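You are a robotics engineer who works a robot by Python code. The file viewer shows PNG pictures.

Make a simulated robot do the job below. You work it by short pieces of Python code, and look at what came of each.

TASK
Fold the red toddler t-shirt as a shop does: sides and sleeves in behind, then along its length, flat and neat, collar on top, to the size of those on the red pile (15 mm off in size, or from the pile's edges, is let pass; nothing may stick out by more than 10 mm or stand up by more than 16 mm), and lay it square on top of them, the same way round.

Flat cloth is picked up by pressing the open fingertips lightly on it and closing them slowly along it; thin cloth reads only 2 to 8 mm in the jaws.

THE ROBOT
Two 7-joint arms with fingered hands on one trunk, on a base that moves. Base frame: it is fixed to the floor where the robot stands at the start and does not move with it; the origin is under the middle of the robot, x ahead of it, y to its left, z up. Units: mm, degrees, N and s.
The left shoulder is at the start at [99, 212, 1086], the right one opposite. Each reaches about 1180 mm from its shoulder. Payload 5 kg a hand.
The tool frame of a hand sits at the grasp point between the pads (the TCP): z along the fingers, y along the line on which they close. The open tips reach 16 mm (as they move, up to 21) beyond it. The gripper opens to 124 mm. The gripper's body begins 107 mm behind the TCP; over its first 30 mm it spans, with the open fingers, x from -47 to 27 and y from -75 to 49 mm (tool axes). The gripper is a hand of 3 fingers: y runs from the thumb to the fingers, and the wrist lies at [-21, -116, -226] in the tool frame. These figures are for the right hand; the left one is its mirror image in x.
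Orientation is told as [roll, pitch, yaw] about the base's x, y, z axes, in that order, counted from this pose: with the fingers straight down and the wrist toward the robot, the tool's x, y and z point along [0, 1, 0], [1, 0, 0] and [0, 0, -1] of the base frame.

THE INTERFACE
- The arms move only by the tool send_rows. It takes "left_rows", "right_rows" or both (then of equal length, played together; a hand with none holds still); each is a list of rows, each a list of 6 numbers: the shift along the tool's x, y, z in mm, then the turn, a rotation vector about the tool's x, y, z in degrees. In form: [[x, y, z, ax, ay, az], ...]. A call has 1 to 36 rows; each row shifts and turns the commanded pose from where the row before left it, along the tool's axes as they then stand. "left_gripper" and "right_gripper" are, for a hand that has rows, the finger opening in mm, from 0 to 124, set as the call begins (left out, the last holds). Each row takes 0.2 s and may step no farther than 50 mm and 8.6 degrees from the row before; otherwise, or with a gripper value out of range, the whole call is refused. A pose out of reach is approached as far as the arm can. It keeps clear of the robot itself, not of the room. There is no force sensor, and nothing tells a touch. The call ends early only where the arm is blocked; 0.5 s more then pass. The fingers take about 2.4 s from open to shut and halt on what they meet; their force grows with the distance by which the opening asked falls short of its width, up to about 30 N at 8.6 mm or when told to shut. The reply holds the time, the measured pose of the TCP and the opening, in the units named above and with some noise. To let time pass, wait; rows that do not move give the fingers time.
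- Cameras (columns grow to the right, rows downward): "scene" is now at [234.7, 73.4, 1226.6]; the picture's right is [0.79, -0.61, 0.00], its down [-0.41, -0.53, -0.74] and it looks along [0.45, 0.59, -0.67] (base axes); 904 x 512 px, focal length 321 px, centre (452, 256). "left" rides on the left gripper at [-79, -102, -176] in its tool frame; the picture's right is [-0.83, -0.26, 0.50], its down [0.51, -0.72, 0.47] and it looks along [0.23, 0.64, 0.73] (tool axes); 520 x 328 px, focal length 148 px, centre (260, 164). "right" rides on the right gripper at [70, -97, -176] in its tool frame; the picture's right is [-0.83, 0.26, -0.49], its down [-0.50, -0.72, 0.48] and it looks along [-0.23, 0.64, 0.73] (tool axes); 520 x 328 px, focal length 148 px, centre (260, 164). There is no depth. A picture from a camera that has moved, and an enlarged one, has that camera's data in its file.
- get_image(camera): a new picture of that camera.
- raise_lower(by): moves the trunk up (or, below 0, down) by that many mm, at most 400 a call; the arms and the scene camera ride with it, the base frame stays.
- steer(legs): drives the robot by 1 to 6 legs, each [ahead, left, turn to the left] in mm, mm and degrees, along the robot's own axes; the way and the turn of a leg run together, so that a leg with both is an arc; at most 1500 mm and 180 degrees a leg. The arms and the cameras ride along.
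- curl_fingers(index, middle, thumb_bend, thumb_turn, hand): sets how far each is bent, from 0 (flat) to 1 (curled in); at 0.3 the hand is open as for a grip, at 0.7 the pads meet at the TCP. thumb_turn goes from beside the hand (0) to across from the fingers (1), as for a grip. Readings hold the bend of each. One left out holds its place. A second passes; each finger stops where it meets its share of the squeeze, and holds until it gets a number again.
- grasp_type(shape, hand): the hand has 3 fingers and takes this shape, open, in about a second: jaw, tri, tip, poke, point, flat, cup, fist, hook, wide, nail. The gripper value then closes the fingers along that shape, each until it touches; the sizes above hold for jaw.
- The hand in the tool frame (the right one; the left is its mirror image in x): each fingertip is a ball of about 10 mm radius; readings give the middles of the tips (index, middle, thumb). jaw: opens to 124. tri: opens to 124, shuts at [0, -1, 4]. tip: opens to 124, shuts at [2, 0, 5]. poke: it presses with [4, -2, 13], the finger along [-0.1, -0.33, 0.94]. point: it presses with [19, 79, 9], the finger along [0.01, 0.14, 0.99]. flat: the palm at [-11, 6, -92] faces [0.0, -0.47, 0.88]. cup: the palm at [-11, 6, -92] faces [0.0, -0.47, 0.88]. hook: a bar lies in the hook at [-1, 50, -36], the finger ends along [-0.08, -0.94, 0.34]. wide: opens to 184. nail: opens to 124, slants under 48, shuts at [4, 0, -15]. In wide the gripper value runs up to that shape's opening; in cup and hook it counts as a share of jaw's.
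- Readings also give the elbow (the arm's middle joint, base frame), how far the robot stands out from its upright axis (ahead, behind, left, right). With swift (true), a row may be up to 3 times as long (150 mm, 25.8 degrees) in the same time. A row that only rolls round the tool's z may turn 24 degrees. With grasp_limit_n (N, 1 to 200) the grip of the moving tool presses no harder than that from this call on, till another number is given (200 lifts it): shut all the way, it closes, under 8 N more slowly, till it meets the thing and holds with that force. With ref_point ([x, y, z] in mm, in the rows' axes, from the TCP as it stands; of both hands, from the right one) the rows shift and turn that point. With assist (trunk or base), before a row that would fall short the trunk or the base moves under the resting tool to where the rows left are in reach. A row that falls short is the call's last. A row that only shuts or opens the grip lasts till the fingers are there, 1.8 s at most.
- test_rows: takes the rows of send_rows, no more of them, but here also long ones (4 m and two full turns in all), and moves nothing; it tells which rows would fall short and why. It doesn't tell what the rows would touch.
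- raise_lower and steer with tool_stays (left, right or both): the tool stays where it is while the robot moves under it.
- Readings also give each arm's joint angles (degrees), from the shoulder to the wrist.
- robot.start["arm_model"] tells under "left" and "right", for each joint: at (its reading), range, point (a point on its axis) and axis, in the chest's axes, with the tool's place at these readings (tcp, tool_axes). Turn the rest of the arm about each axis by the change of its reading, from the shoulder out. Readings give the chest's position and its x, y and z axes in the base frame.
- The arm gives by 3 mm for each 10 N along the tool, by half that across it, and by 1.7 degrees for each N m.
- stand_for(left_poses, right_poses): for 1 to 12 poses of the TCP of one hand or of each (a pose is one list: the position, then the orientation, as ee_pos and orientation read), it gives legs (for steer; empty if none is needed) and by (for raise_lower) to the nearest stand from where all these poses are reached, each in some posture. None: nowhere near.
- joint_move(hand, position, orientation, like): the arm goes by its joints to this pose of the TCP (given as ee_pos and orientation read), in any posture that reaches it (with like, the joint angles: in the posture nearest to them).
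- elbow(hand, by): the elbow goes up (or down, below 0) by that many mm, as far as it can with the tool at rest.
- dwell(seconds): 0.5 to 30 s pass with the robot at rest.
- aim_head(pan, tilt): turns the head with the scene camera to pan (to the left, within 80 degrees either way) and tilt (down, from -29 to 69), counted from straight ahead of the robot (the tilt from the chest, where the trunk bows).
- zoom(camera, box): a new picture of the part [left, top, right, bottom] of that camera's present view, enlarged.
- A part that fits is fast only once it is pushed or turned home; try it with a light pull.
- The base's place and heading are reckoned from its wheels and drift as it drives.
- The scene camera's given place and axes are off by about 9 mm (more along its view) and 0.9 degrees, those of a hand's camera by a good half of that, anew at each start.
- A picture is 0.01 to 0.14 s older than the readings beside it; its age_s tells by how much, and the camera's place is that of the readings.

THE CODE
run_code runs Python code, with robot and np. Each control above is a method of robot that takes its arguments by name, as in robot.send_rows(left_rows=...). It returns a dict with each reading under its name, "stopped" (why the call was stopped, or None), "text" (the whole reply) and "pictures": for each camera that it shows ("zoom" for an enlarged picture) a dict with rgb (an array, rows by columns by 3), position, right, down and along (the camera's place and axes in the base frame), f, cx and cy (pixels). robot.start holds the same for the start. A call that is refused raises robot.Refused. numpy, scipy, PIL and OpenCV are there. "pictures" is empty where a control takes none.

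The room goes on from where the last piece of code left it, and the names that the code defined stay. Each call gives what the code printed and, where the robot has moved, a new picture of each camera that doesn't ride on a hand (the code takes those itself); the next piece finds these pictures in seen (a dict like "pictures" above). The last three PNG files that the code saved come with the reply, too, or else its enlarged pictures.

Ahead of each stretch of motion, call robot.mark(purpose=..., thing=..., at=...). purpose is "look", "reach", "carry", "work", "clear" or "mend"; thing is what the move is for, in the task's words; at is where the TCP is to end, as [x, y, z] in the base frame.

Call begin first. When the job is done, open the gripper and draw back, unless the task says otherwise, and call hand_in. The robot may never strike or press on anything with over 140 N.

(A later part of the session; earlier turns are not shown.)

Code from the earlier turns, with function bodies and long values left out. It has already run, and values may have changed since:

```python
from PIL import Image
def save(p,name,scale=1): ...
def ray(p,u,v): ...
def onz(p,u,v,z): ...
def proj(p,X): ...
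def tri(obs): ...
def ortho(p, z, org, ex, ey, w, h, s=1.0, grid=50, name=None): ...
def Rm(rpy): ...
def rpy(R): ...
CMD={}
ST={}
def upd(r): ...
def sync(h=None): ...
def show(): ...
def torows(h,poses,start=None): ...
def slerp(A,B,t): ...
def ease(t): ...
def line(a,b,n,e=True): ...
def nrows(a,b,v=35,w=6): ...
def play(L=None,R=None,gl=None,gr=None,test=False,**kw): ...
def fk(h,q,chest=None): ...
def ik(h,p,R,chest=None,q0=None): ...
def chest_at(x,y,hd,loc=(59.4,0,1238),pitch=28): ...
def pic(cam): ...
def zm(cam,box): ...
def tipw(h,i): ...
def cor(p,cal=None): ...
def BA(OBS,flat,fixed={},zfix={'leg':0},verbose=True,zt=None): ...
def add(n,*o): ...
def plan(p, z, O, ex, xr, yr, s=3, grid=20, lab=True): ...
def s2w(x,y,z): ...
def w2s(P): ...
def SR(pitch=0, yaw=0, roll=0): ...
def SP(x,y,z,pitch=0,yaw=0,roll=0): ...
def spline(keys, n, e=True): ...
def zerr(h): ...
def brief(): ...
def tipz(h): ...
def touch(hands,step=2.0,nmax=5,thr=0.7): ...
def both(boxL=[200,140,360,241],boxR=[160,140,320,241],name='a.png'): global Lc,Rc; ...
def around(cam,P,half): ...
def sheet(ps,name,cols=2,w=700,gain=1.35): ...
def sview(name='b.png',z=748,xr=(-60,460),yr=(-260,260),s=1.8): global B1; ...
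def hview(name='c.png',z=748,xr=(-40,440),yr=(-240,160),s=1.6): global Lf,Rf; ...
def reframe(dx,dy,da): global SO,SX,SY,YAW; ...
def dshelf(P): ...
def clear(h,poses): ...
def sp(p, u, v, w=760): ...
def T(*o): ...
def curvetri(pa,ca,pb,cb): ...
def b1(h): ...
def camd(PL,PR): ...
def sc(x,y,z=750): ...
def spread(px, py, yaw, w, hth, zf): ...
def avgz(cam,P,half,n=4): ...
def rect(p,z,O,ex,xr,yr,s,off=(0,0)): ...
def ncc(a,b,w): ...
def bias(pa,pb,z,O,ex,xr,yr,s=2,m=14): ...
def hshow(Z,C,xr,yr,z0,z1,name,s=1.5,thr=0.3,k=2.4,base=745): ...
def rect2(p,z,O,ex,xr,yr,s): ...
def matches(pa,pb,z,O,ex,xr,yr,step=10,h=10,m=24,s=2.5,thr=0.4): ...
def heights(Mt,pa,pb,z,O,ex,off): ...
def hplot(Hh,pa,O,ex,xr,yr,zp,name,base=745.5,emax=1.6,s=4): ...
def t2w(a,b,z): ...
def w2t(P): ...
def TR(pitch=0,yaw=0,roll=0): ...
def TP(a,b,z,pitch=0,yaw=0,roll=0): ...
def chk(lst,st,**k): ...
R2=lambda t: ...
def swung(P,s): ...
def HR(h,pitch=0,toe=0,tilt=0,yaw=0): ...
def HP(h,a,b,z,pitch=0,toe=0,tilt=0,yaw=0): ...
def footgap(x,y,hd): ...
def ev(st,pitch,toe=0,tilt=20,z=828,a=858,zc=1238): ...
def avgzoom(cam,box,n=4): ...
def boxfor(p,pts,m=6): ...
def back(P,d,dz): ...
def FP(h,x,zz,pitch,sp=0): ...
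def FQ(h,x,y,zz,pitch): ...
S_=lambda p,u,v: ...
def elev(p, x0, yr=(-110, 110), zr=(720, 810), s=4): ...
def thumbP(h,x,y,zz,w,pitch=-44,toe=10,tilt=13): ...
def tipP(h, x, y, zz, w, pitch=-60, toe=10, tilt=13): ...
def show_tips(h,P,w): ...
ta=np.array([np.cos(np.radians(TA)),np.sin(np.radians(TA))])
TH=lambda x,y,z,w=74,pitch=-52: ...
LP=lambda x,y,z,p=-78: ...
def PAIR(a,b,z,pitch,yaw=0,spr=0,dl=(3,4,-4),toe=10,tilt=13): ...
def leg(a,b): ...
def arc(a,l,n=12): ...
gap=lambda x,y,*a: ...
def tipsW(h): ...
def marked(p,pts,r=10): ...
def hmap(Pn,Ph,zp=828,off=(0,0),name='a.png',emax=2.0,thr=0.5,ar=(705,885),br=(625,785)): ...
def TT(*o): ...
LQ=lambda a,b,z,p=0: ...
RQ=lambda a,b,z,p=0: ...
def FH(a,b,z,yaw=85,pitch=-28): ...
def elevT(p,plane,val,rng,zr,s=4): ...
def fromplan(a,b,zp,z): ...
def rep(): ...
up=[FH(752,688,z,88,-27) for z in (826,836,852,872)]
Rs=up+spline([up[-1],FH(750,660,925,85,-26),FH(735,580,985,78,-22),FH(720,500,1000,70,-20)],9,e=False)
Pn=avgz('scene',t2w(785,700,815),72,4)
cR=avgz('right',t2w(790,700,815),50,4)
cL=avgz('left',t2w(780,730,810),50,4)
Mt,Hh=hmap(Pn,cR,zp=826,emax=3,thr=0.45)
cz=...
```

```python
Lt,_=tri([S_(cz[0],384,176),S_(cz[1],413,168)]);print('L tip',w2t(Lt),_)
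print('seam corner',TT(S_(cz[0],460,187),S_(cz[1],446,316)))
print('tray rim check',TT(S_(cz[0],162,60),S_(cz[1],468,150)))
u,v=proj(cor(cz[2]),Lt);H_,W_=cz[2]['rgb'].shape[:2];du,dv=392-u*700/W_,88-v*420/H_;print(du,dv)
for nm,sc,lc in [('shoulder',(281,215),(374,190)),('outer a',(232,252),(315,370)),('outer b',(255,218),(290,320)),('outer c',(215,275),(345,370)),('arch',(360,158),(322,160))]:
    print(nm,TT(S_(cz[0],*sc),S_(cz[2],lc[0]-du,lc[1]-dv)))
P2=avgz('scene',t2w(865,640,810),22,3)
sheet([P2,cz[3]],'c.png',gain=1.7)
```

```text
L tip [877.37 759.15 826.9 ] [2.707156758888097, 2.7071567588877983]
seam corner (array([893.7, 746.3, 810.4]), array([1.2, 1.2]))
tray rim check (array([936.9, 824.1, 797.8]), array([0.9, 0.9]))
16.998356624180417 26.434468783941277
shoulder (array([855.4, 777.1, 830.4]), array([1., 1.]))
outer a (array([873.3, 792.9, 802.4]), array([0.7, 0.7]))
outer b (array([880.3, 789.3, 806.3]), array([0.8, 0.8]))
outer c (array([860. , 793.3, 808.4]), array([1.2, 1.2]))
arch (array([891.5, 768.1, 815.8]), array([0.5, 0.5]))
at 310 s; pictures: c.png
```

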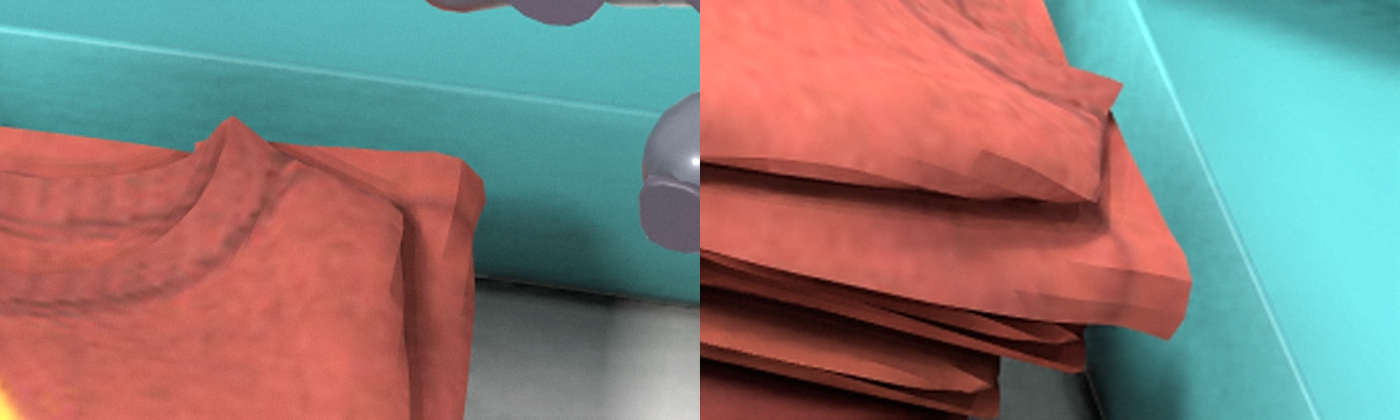

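```python
def FT(a,b,z,w=70,pitch=22,yaw=20):
    R=TR(pitch,yaw);return (t2w(a+1,b+2,z-1)-R@np.array([4,w/2+9.7,5.2]),R)
Lk=[CMD['left'],(t2w(815,815,925),slerp(CMD['left'][1],FT(0,0,0)[1],0.6)),FT(912,781,862),FT(912,780,817)]
Ls=spline(Lk,14)
P=FT(884,767,816);print([w2t(P[0]+P[1]@np.array(t)).round().tolist() for t in ([-8,44.7,5],[16,44.7,5],[0,-46,3.3])])
t=play(Ls+line(Ls[-1],P,3),None,test=True)
if 'every row' in t['text']:
    robot.mark(purpose='reach',thing='hem corner of the folded red t-shirt',at=[float(v) for v in Ls[-1][0]])
    play(Ls,None,gl=70)
    print([w2t(p).round().tolist() for p in tipsW('left')],ST['left_joint angles'])
    cz=[marked(avgz('scene',t2w(885,765,820),30,2),tipsW('left')),marked(avgz('right',t2w(890,765,815),20,3),tipsW('left')),avgz('left',t2w(885,755,815),44,3)]
    sheet(cz,'c.png',gain=1.3)
```

```text
[[889.0, 758.0, 815.0], [881.0, 780.0, 815.0], [808.0, 737.0, 851.0]]
every row is in reach
left fingertips at the last pose, as now bent (base frame): [[539.0, 1019.0, 822.0], [523.0, 1038.0, 821.0], [492.0, 989.0, 846.0]]
[[916.0, 769.0, 816.0], [908.0, 793.0, 816.0], [835.0, 750.0, 852.0]] [89.8, 21.8, -56.8, 70.8, 46.0, -90.8, 52.0]
at 313 s; pictures: scene, c.png
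```

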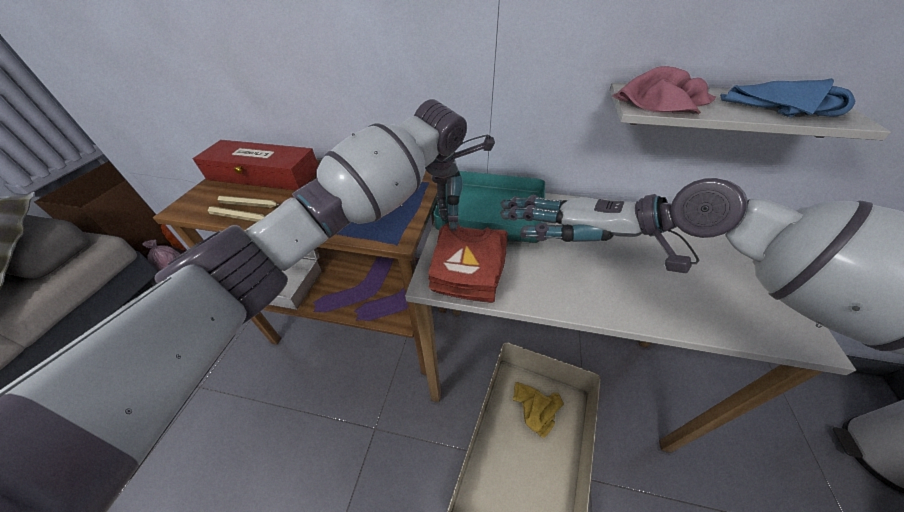

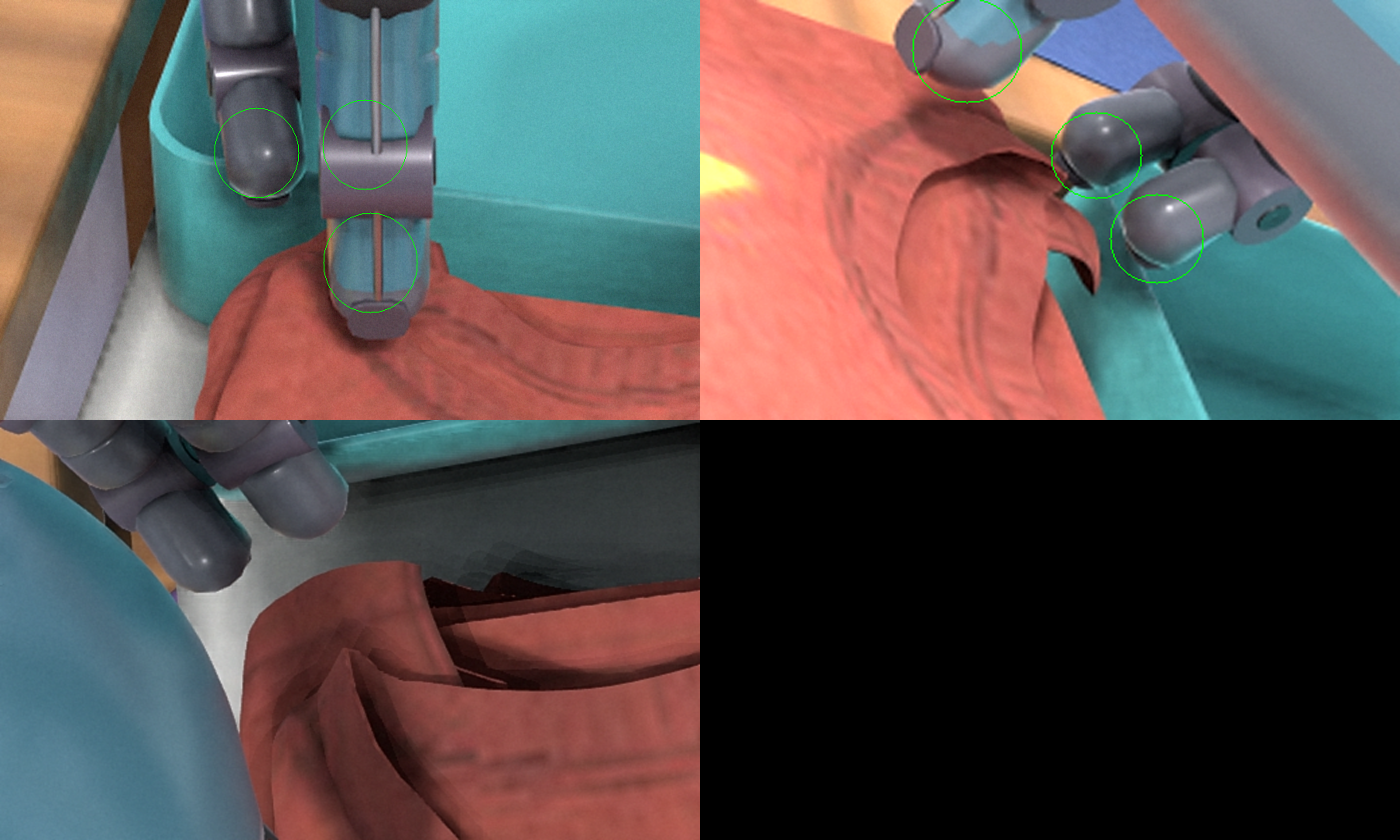

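```python
robot.mark(purpose='work',thing='hem corner of the folded red t-shirt, tuck it in',at=[float(v) for v in FT(884,768,813)[0]])
play([FT(906,778,814),FT(899,775,813),FT(892,772,813),FT(887,770,813),FT(884,768,813)],None)
print([w2t(p).round().tolist() for p in tipsW('left')])
cz2=[avgz('scene',t2w(790,700,815),72,2),avgz('right',t2w(880,760,815),24,3),avgz('left',t2w(870,750,815),52,3)]
sheet(cz2,'c.png',gain=1.6)
```

```text
[[889.0, 757.0, 812.0], [881.0, 781.0, 813.0], [808.0, 739.0, 849.0]]
at 314 s; pictures: scene, c.png
```

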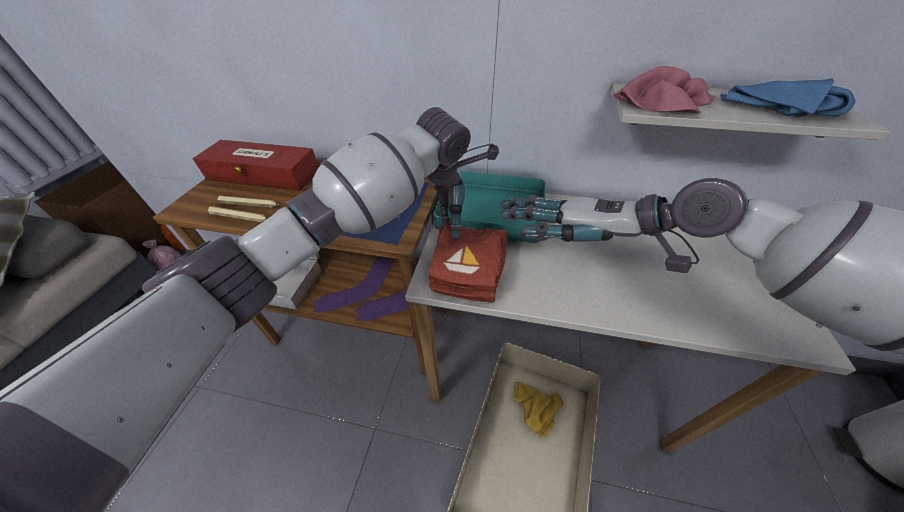

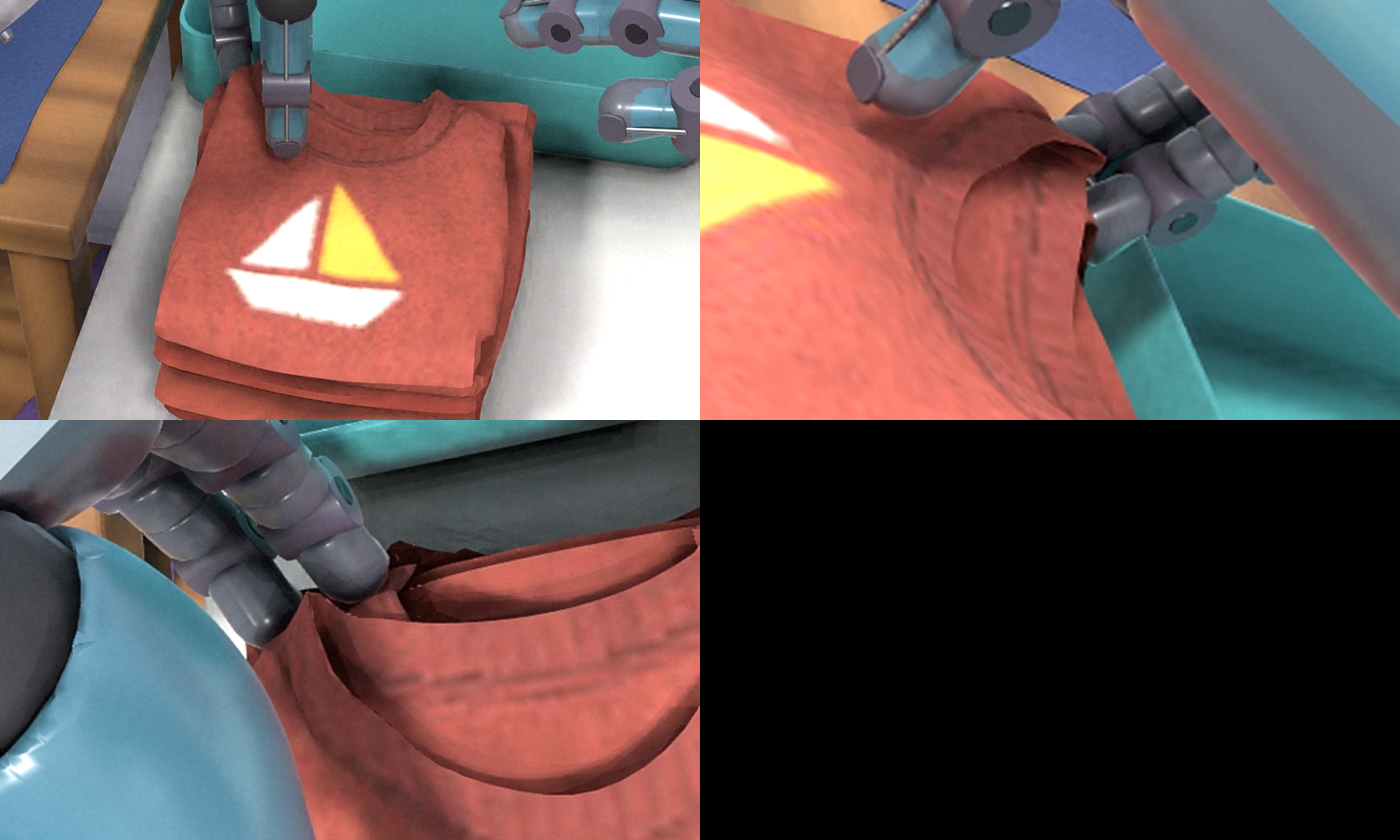

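```python
play([FT(886,769,815),FT(893,772,818),FT(902,776,820),FT(910,779,822)],None)
cz3=[avgz('scene',t2w(790,700,815),72,2),avgz('right',t2w(880,760,815),24,3),avgz('left',t2w(880,755,815),46,3)]
sheet(cz3,'c.png',gain=1.6)
Image.fromarray(np.hstack([plan(c,810,[0,0],ta,(830,920),(700,810),6,grid=10) for c in (cz[2],cz3[2])])).save('a.png')
```

```text
at 316 s; pictures: scene, c.png, a.png
```

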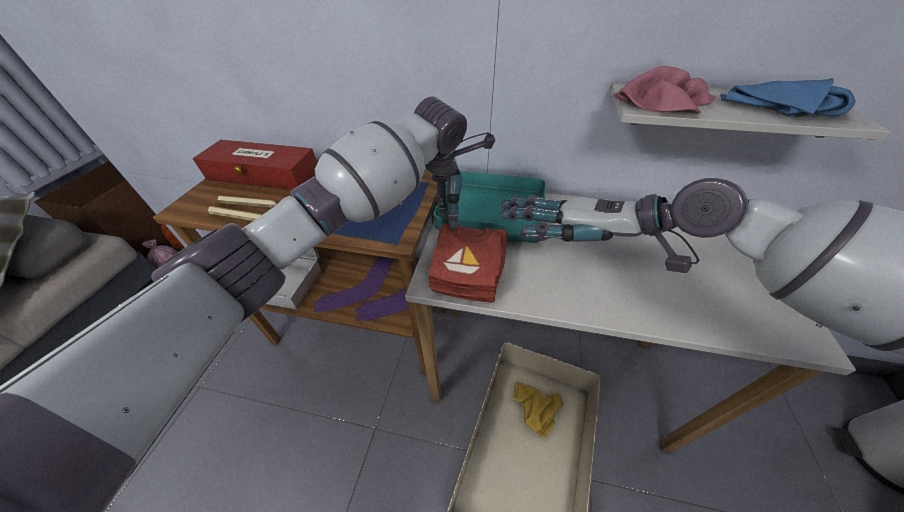

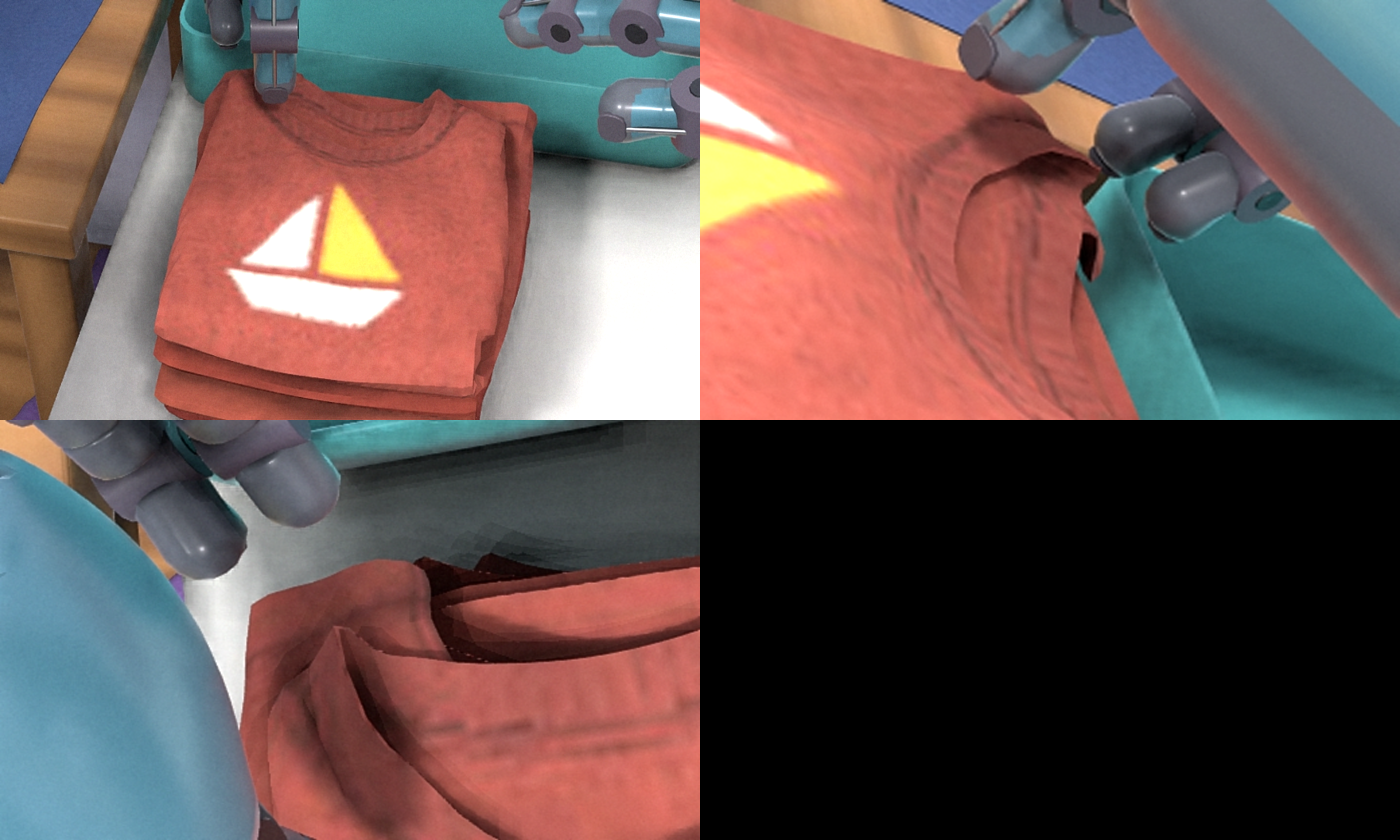

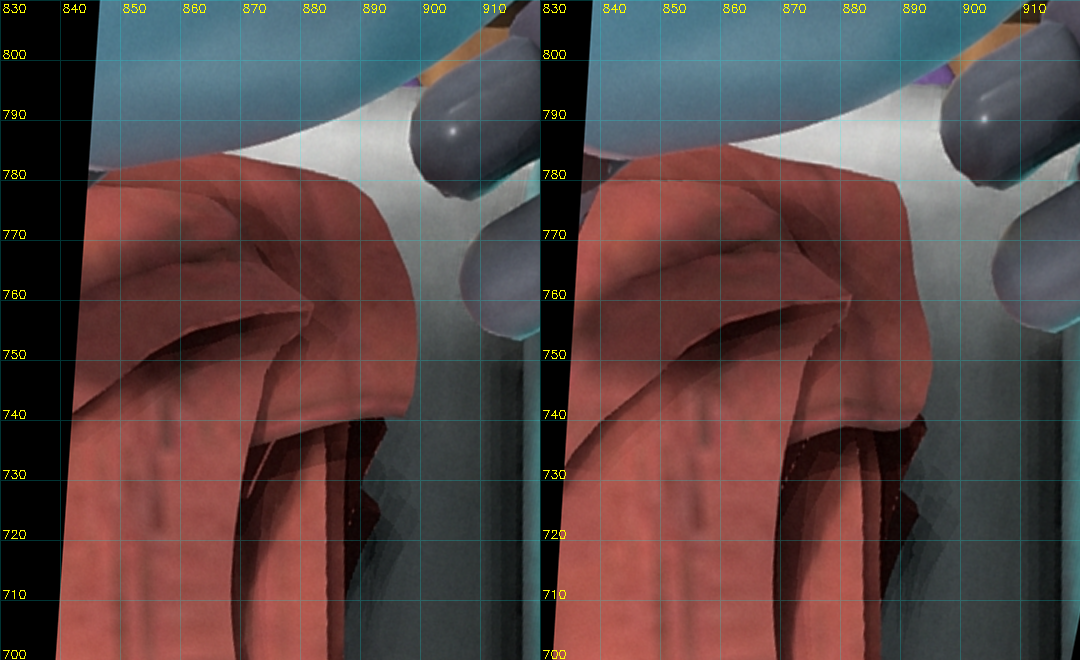

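```python
path=[(902,768,816),(894,763,814),(886,761,813),(879,760,813),(876,760,813),(876,760,813),(882,763,816),(893,772,819),(899,790,819),(893,812,816),(875,822,813),(862,820,811),(860,812,811),(859,805,811),(859,801,811)]
Ls=[FT(*k) for k in path]
print([w2t(Ls[-1][0]+Ls[-1][1]@np.array(t)).round().tolist() for t in ([-8,44.7,5],[16,44.7,5],[0,-46,3.3])])
t=play(Ls,None,test=True)
play(Ls,None)
print([w2t(p).round().tolist() for p in tipsW('left')])
cz2=[avgz('scene',t2w(790,700,815),72,2),avgz('right',t2w(880,760,815),24,3),avgz('left',t2w(865,760,815),52,3)]
sheet(cz2,'c.png',gain=1.6)
```

```text
[[864.0, 792.0, 810.0], [856.0, 814.0, 810.0], [783.0, 771.0, 846.0]]
every row is in reach
left fingertips at the last pose, as now bent (base frame): [[514.0, 1051.0, 811.0], [498.0, 1070.0, 811.0], [445.0, 1004.0, 847.0]]
[[864.0, 791.0, 810.0], [856.0, 815.0, 811.0], [783.0, 772.0, 847.0]]
at 319 s; pictures: scene, c.png
```

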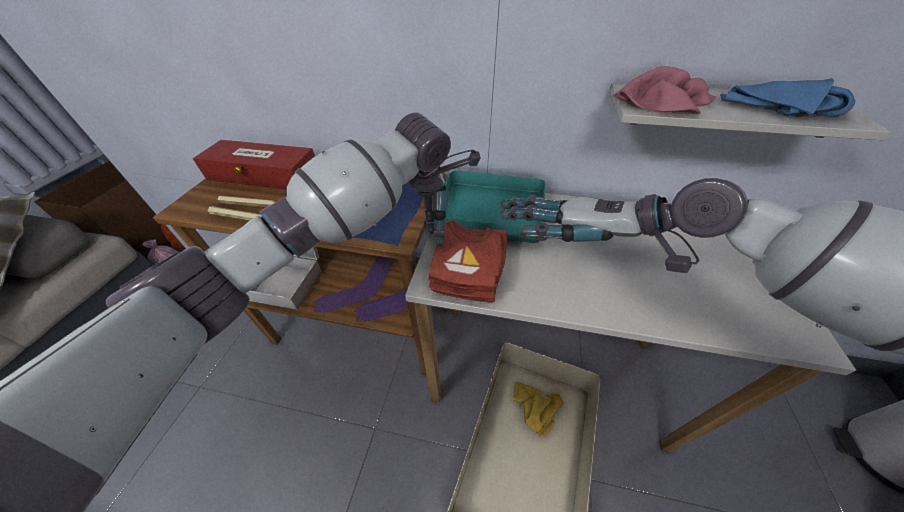

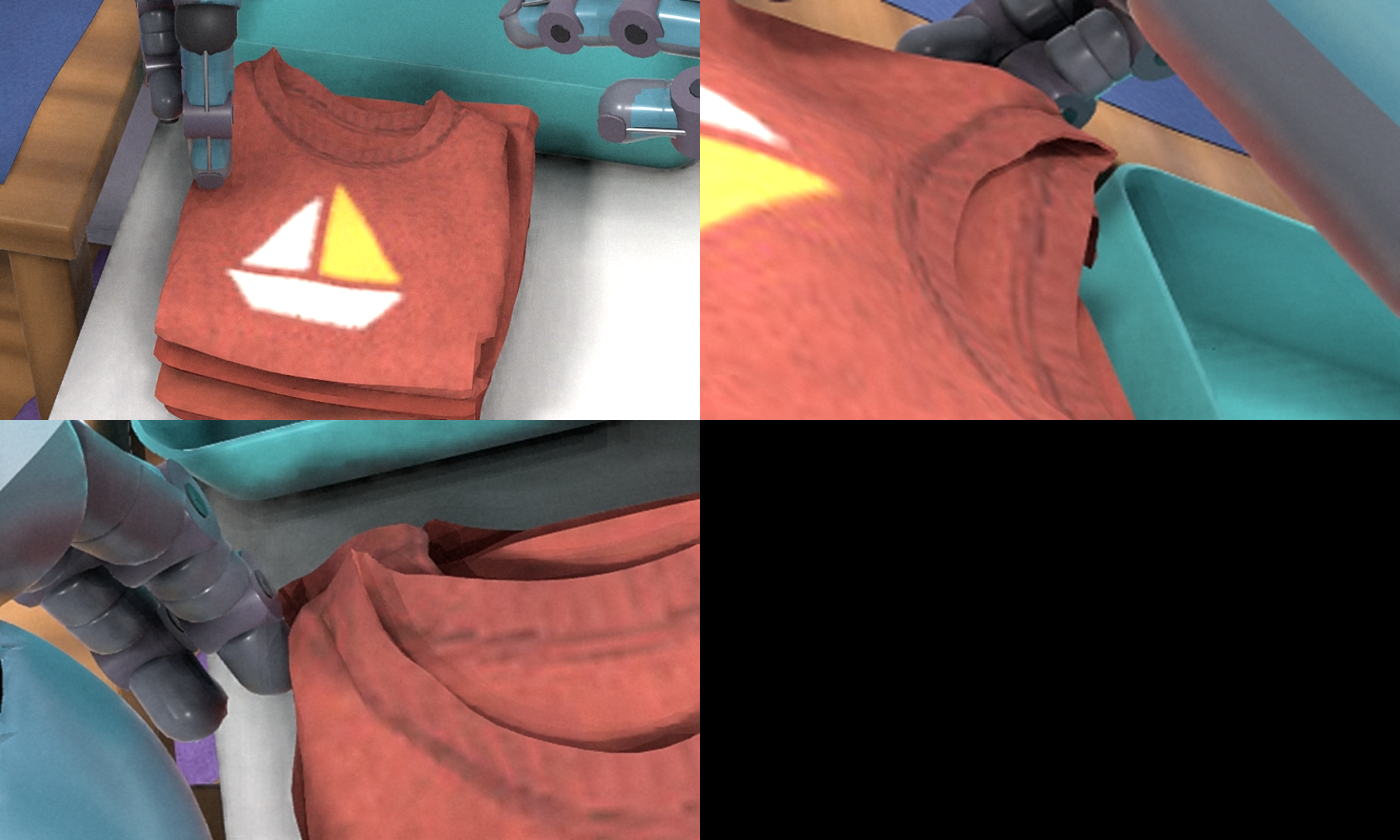

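```python
robot.mark(purpose='clear',thing='folded red toddler t-shirt',at=[float(v) for v in FT(860,840,910)[0]])
play([FT(*k) for k in [(859,806,812),(860,815,817),(861,823,832),(861,831,858),(860,837,887),(860,840,905),(860,841,910)]],None)
Pn=avgz('scene',t2w(785,700,815),72,4)
cR=avgz('right',t2w(790,700,815),50,4);cL=avgz('left',t2w(790,700,815),92,4)
sheet([Pn,cL,cR,avgz('right',t2w(870,760,820),18,4)],'c.png',gain=1.5)
Image.fromarray(np.hstack([plan(Pn,815,[0,0],ta,(670,920),(590,820),2.8),plan(cL,815,[0,0],ta,(670,920),(590,820),2.8)])).save('b.png')
print(w2t(cL['position']))
Mt,Hh=hmap(Pn,cR,zp=826,emax=3.6,thr=0.45);print(len(Hh),np.median(Hh[:,3]))
```

```text
[ 827.05  740.98 1131.8 ]
280 2.932966107914053
at 321 s; pictures: scene, c.png, b.png, a.png
```

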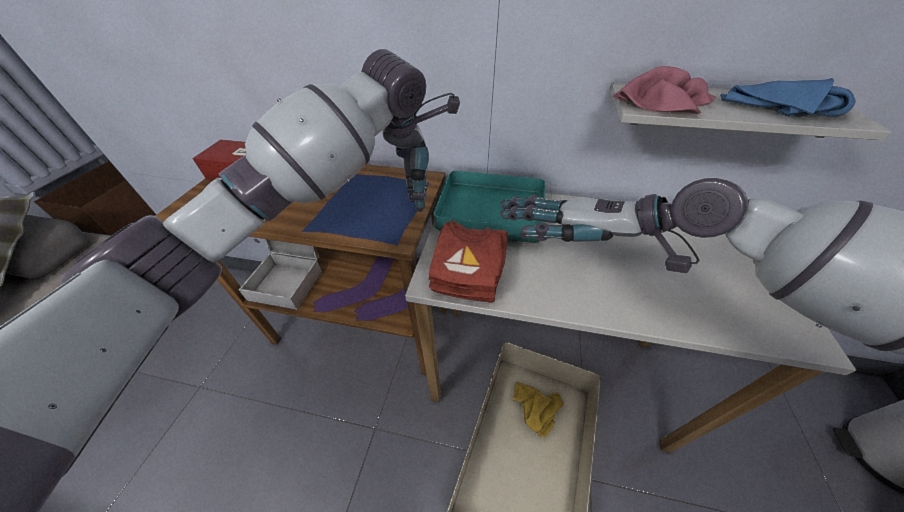

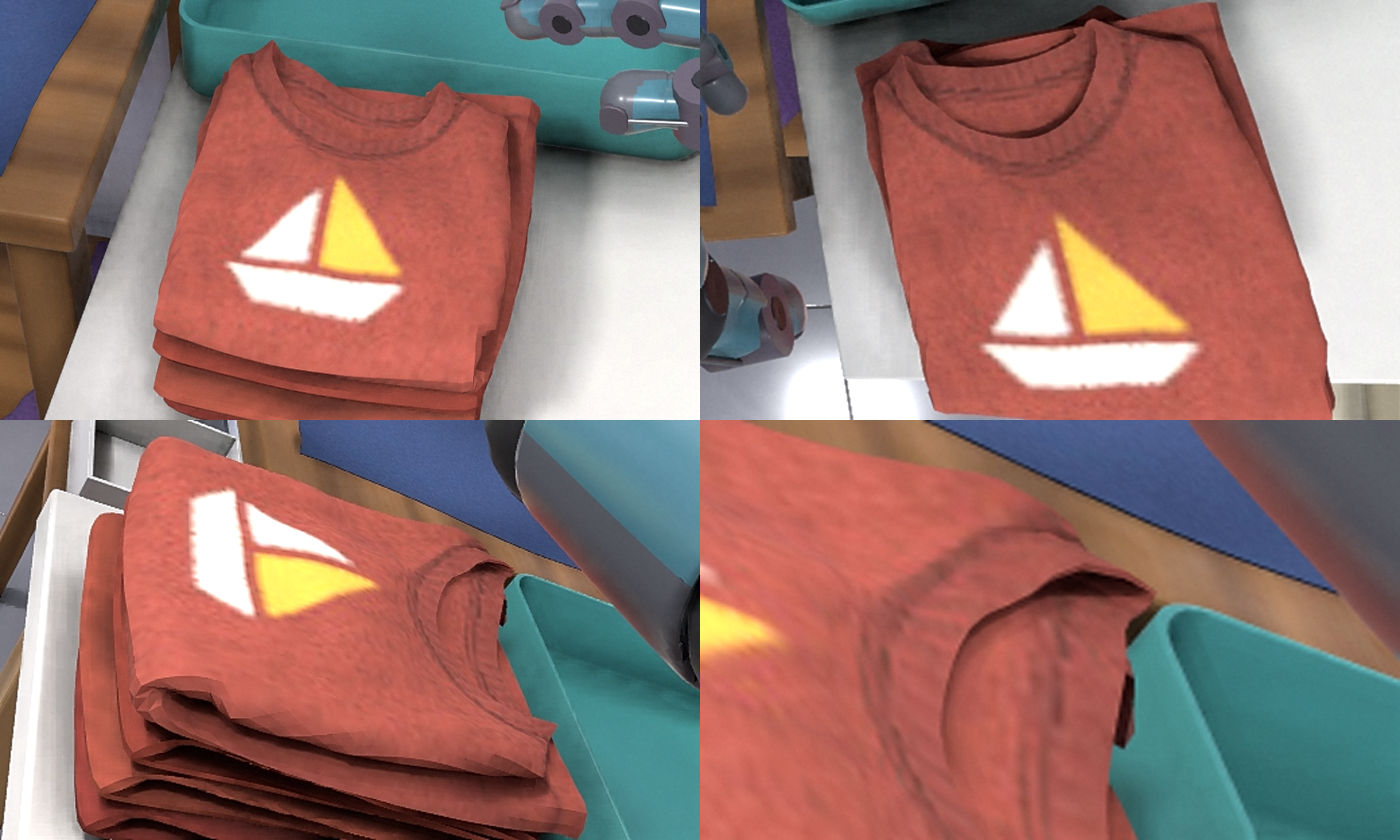

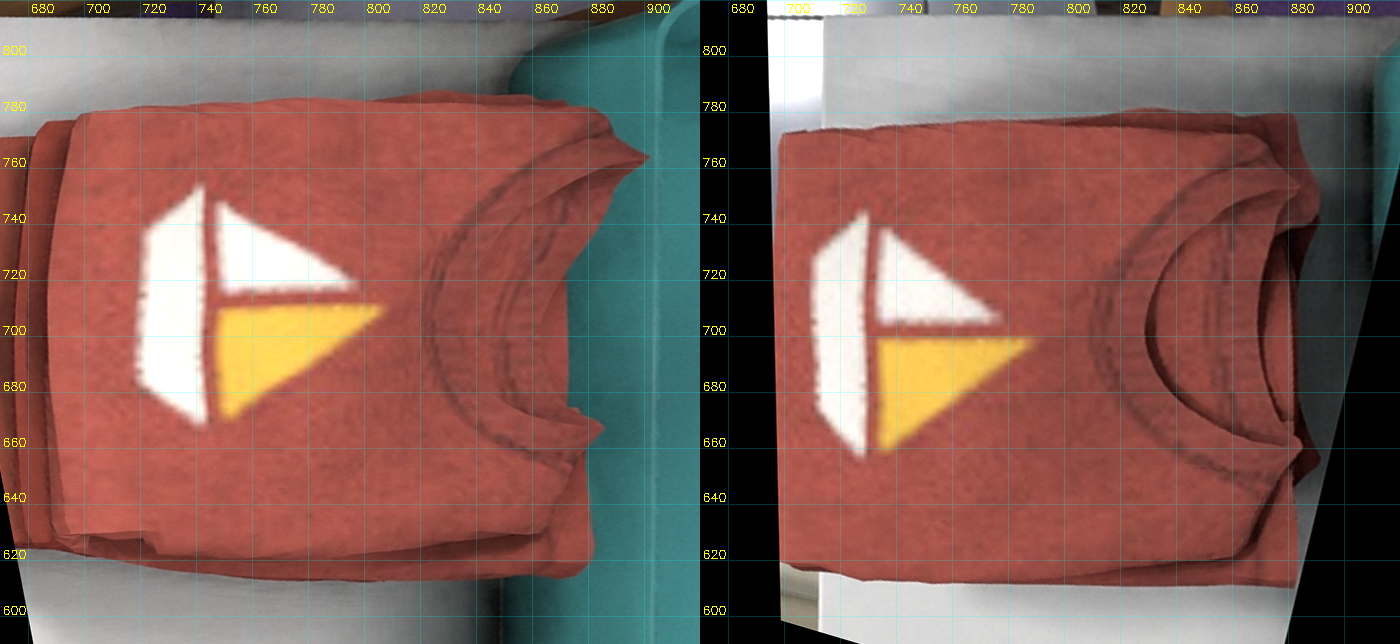

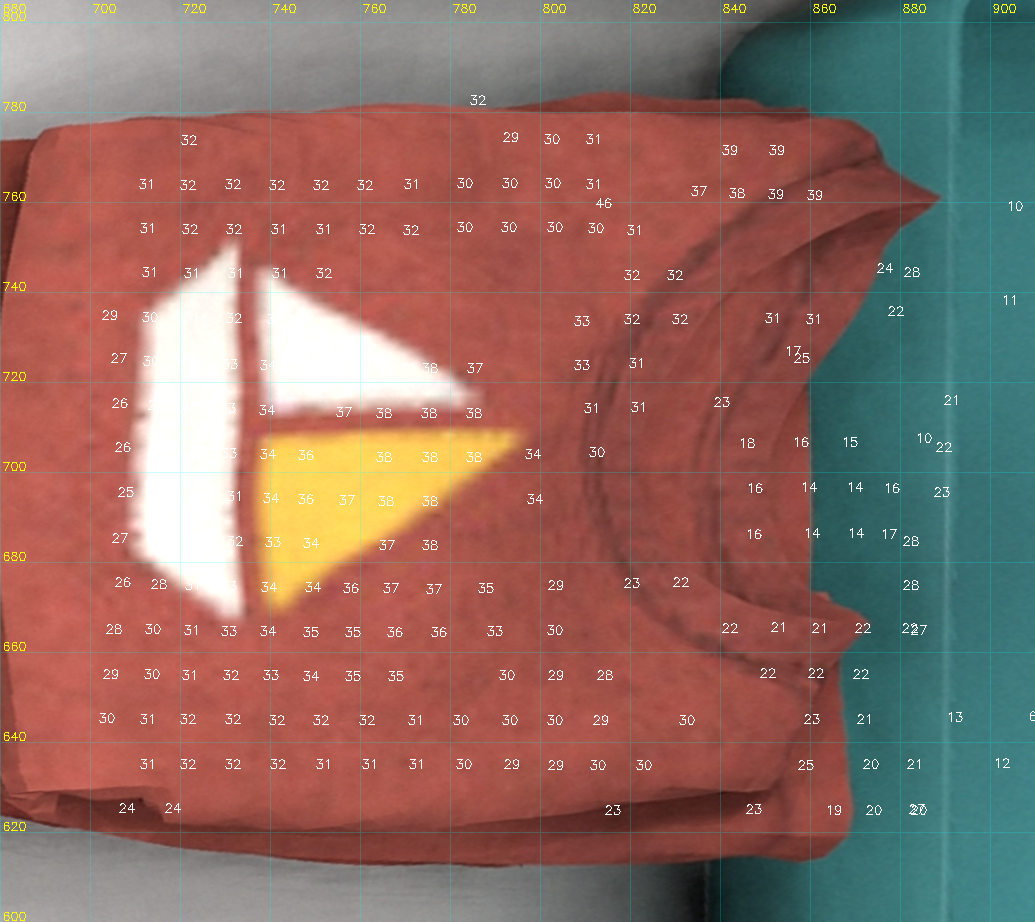

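```python
LZ=lambda a,b,z,yaw=-10: (t2w(a+1,b+2,z-1),TR(0,yaw))
Ls=spline([CMD['left'],(t2w(840,785,895),TR(8,2)),LZ(848,761,862),LZ(848,761,836)],9)
robot.mark(purpose='work',thing='left shoulder of the folded red t-shirt, press it flat',at=[float(v) for v in LZ(848,761,826)[0]])
print(min(np.linalg.norm(p+R@np.array([-79,-102,-176])-t_) for p,R in Ls+[LZ(770,702,830,-30),LZ(770,702,865,-30)] for t_ in tipsW('right')))
play(Ls,None,gl=8)
eL=ST['left_ee_pos'][2]-CMD['left'][0][2];z=836
while z>818:
    z-=5 if z>827 else 3
    play([LZ(848,761,z)],None);g=ST['left_ee_pos'][2]-CMD['left'][0][2]-eL;print(z,round(g,1),[w2t(p).round().tolist() for p in tipsW('left')])
    if g>2: break
sheet([around('scene',t2w(820,720,820),50),around('right',t2w(860,760,820),24),around('left',t2w(860,750,815),52)],'c.png',gain=1.5)
```

```text
79.42209264424373
831 0.0 [[859.0, 753.0, 825.0], [863.0, 777.0, 826.0], [833.0, 766.0, 829.0]]
826 0.4 [[858.0, 752.0, 820.0], [863.0, 777.0, 821.0], [833.0, 766.0, 821.0]]
823 1.8 [[859.0, 751.0, 819.0], [863.0, 776.0, 820.0], [834.0, 766.0, 821.0]]
820 4.3 [[859.0, 752.0, 819.0], [864.0, 776.0, 819.0], [834.0, 765.0, 820.0]]
at 326 s; pictures: scene, c.png
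```

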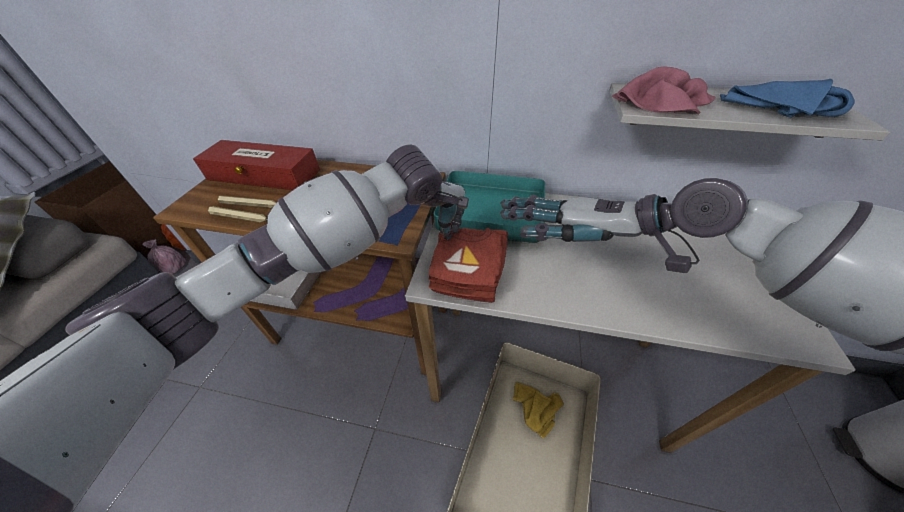

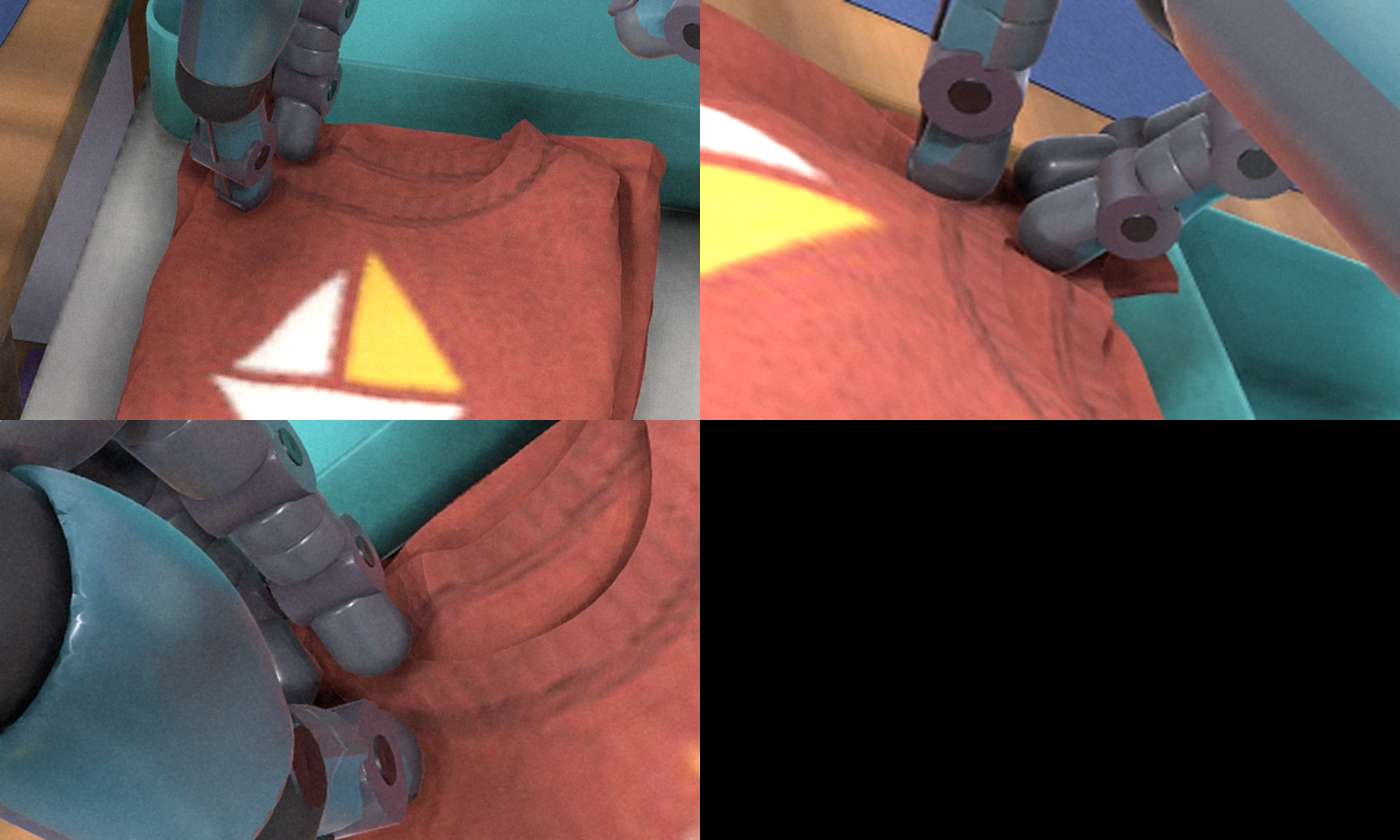

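```python
robot.mark(purpose='work',thing='middle of the folded red t-shirt, press it flat',at=[float(v) for v in LZ(768,703,826,-30)[0]])
Ls=[LZ(848,761,826),LZ(848,761,838),LZ(847,760,855)]+spline([LZ(847,760,855),LZ(815,737,872,-18),LZ(772,706,868,-30),LZ(768,703,860,-30)],6,e=False)
play(Ls,None,gl=14)
c4=[avgz('scene',t2w(860,750,820),34,3),avgz('right',t2w(870,760,820),18,4),avgz('left',t2w(860,750,815),40,3)]
sheet(c4,'c.png',gain=1.5)
```

```text
at 329 s; pictures: scene, c.png
```

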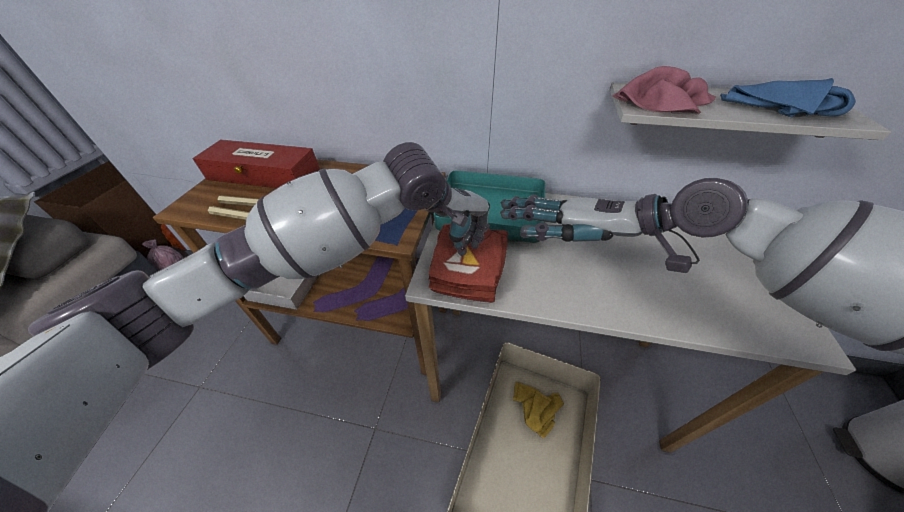

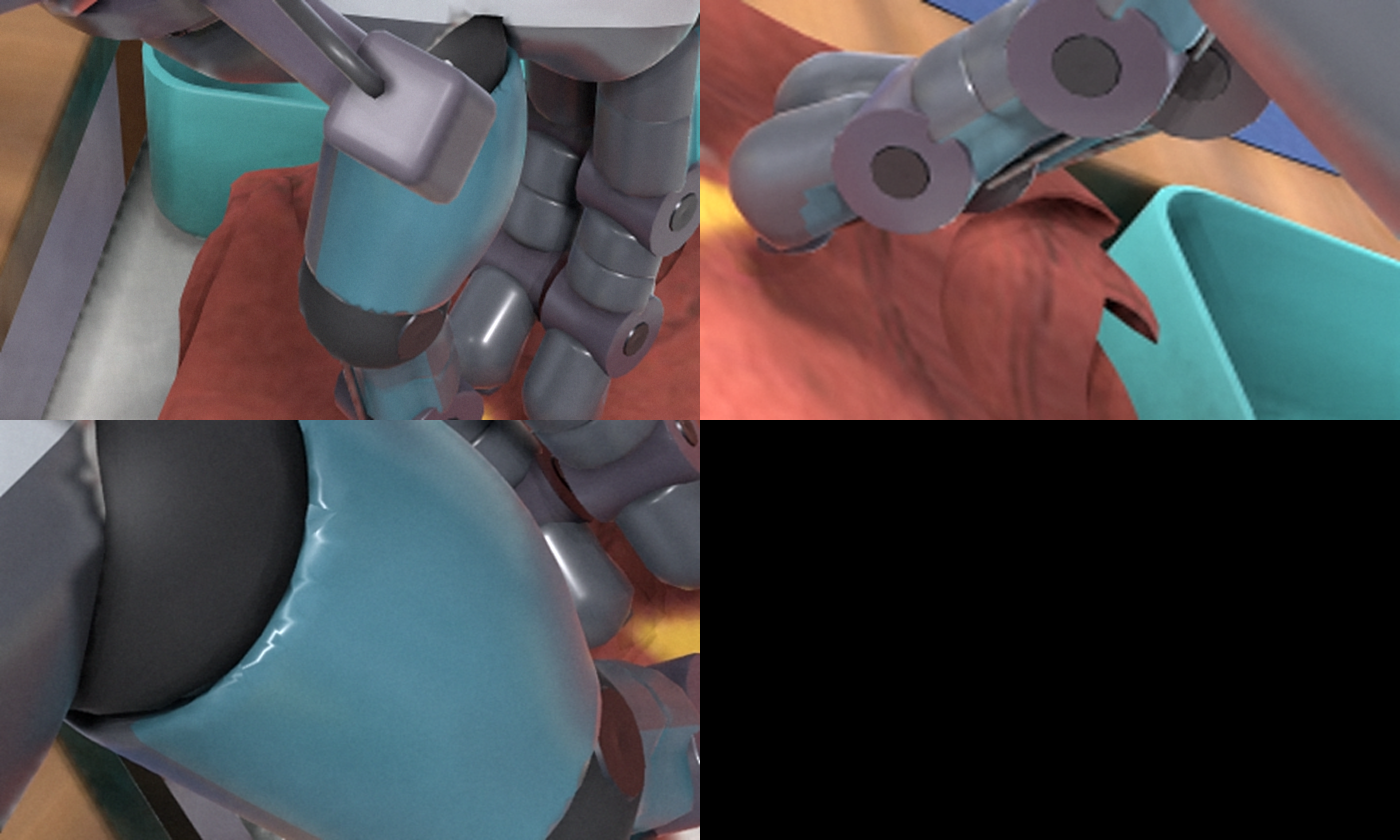

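```python
play([LZ(768,703,z,-30) for z in (850,840,832,828)],None)
g=ST['left_ee_pos'][2]-CMD['left'][0][2]-eL;print(828,round(g,1));z=828
while g<3 and z>818:
    z-=3;play([LZ(768,703,z,-30)],None);g=ST['left_ee_pos'][2]-CMD['left'][0][2]-eL;print(z,round(g,1),[w2t(p).round().tolist() for p in tipsW('left')])
P0=CMD['left']
up=[P0,LZ(768,703,z+7,-30),LZ(768,703,845,-30),LZ(770,705,866,-29)]
rest=spline([up[-1],(t2w(825,742,893),TR(10,-2)),FT(912,776,866),FT(911,772,819)],12)
t=play(up+rest,None,test=True)
robot.mark(purpose='reach',thing='hem corner of the folded red t-shirt',at=[float(v) for v in rest[-1][0]])
play(up,None)
play(rest,None,gl=70)
print([w2t(p).round().tolist() for p in tipsW('left')])
c5=[avgz('scene',t2w(790,700,815),72,3),avgz('right',t2w(790,700,815),50,4),avgz('left',t2w(880,755,815),46,3)]
sheet(c5,'c.png',gain=1.6)
Image.fromarray(np.hstack([plan(c,810,[0,0],ta,(830,920),(700,810),6,grid=10) for c in (cz[2],c5[2])])).save('b.png')
Mt,Hh=hmap(c5[0],c5[1],zp=826,emax=3.6,thr=0.45)
```

```text
828 0.2
825 1.3 [[778.0, 689.0, 821.0], [789.0, 708.0, 821.0], [752.0, 714.0, 822.0]]
822 3.3 [[777.0, 689.0, 819.0], [791.0, 710.0, 822.0], [753.0, 714.0, 821.0]]
every row is in reach
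left fingertips at the last pose, as now bent (base frame): [[554.0, 1026.0, 829.0], [538.0, 1045.0, 830.0], [525.0, 1012.0, 844.0]]
[[915.0, 762.0, 818.0], [906.0, 784.0, 818.0], [835.0, 741.0, 853.0]]
at 336 s; pictures: scene, c.png, b.png, a.png
```

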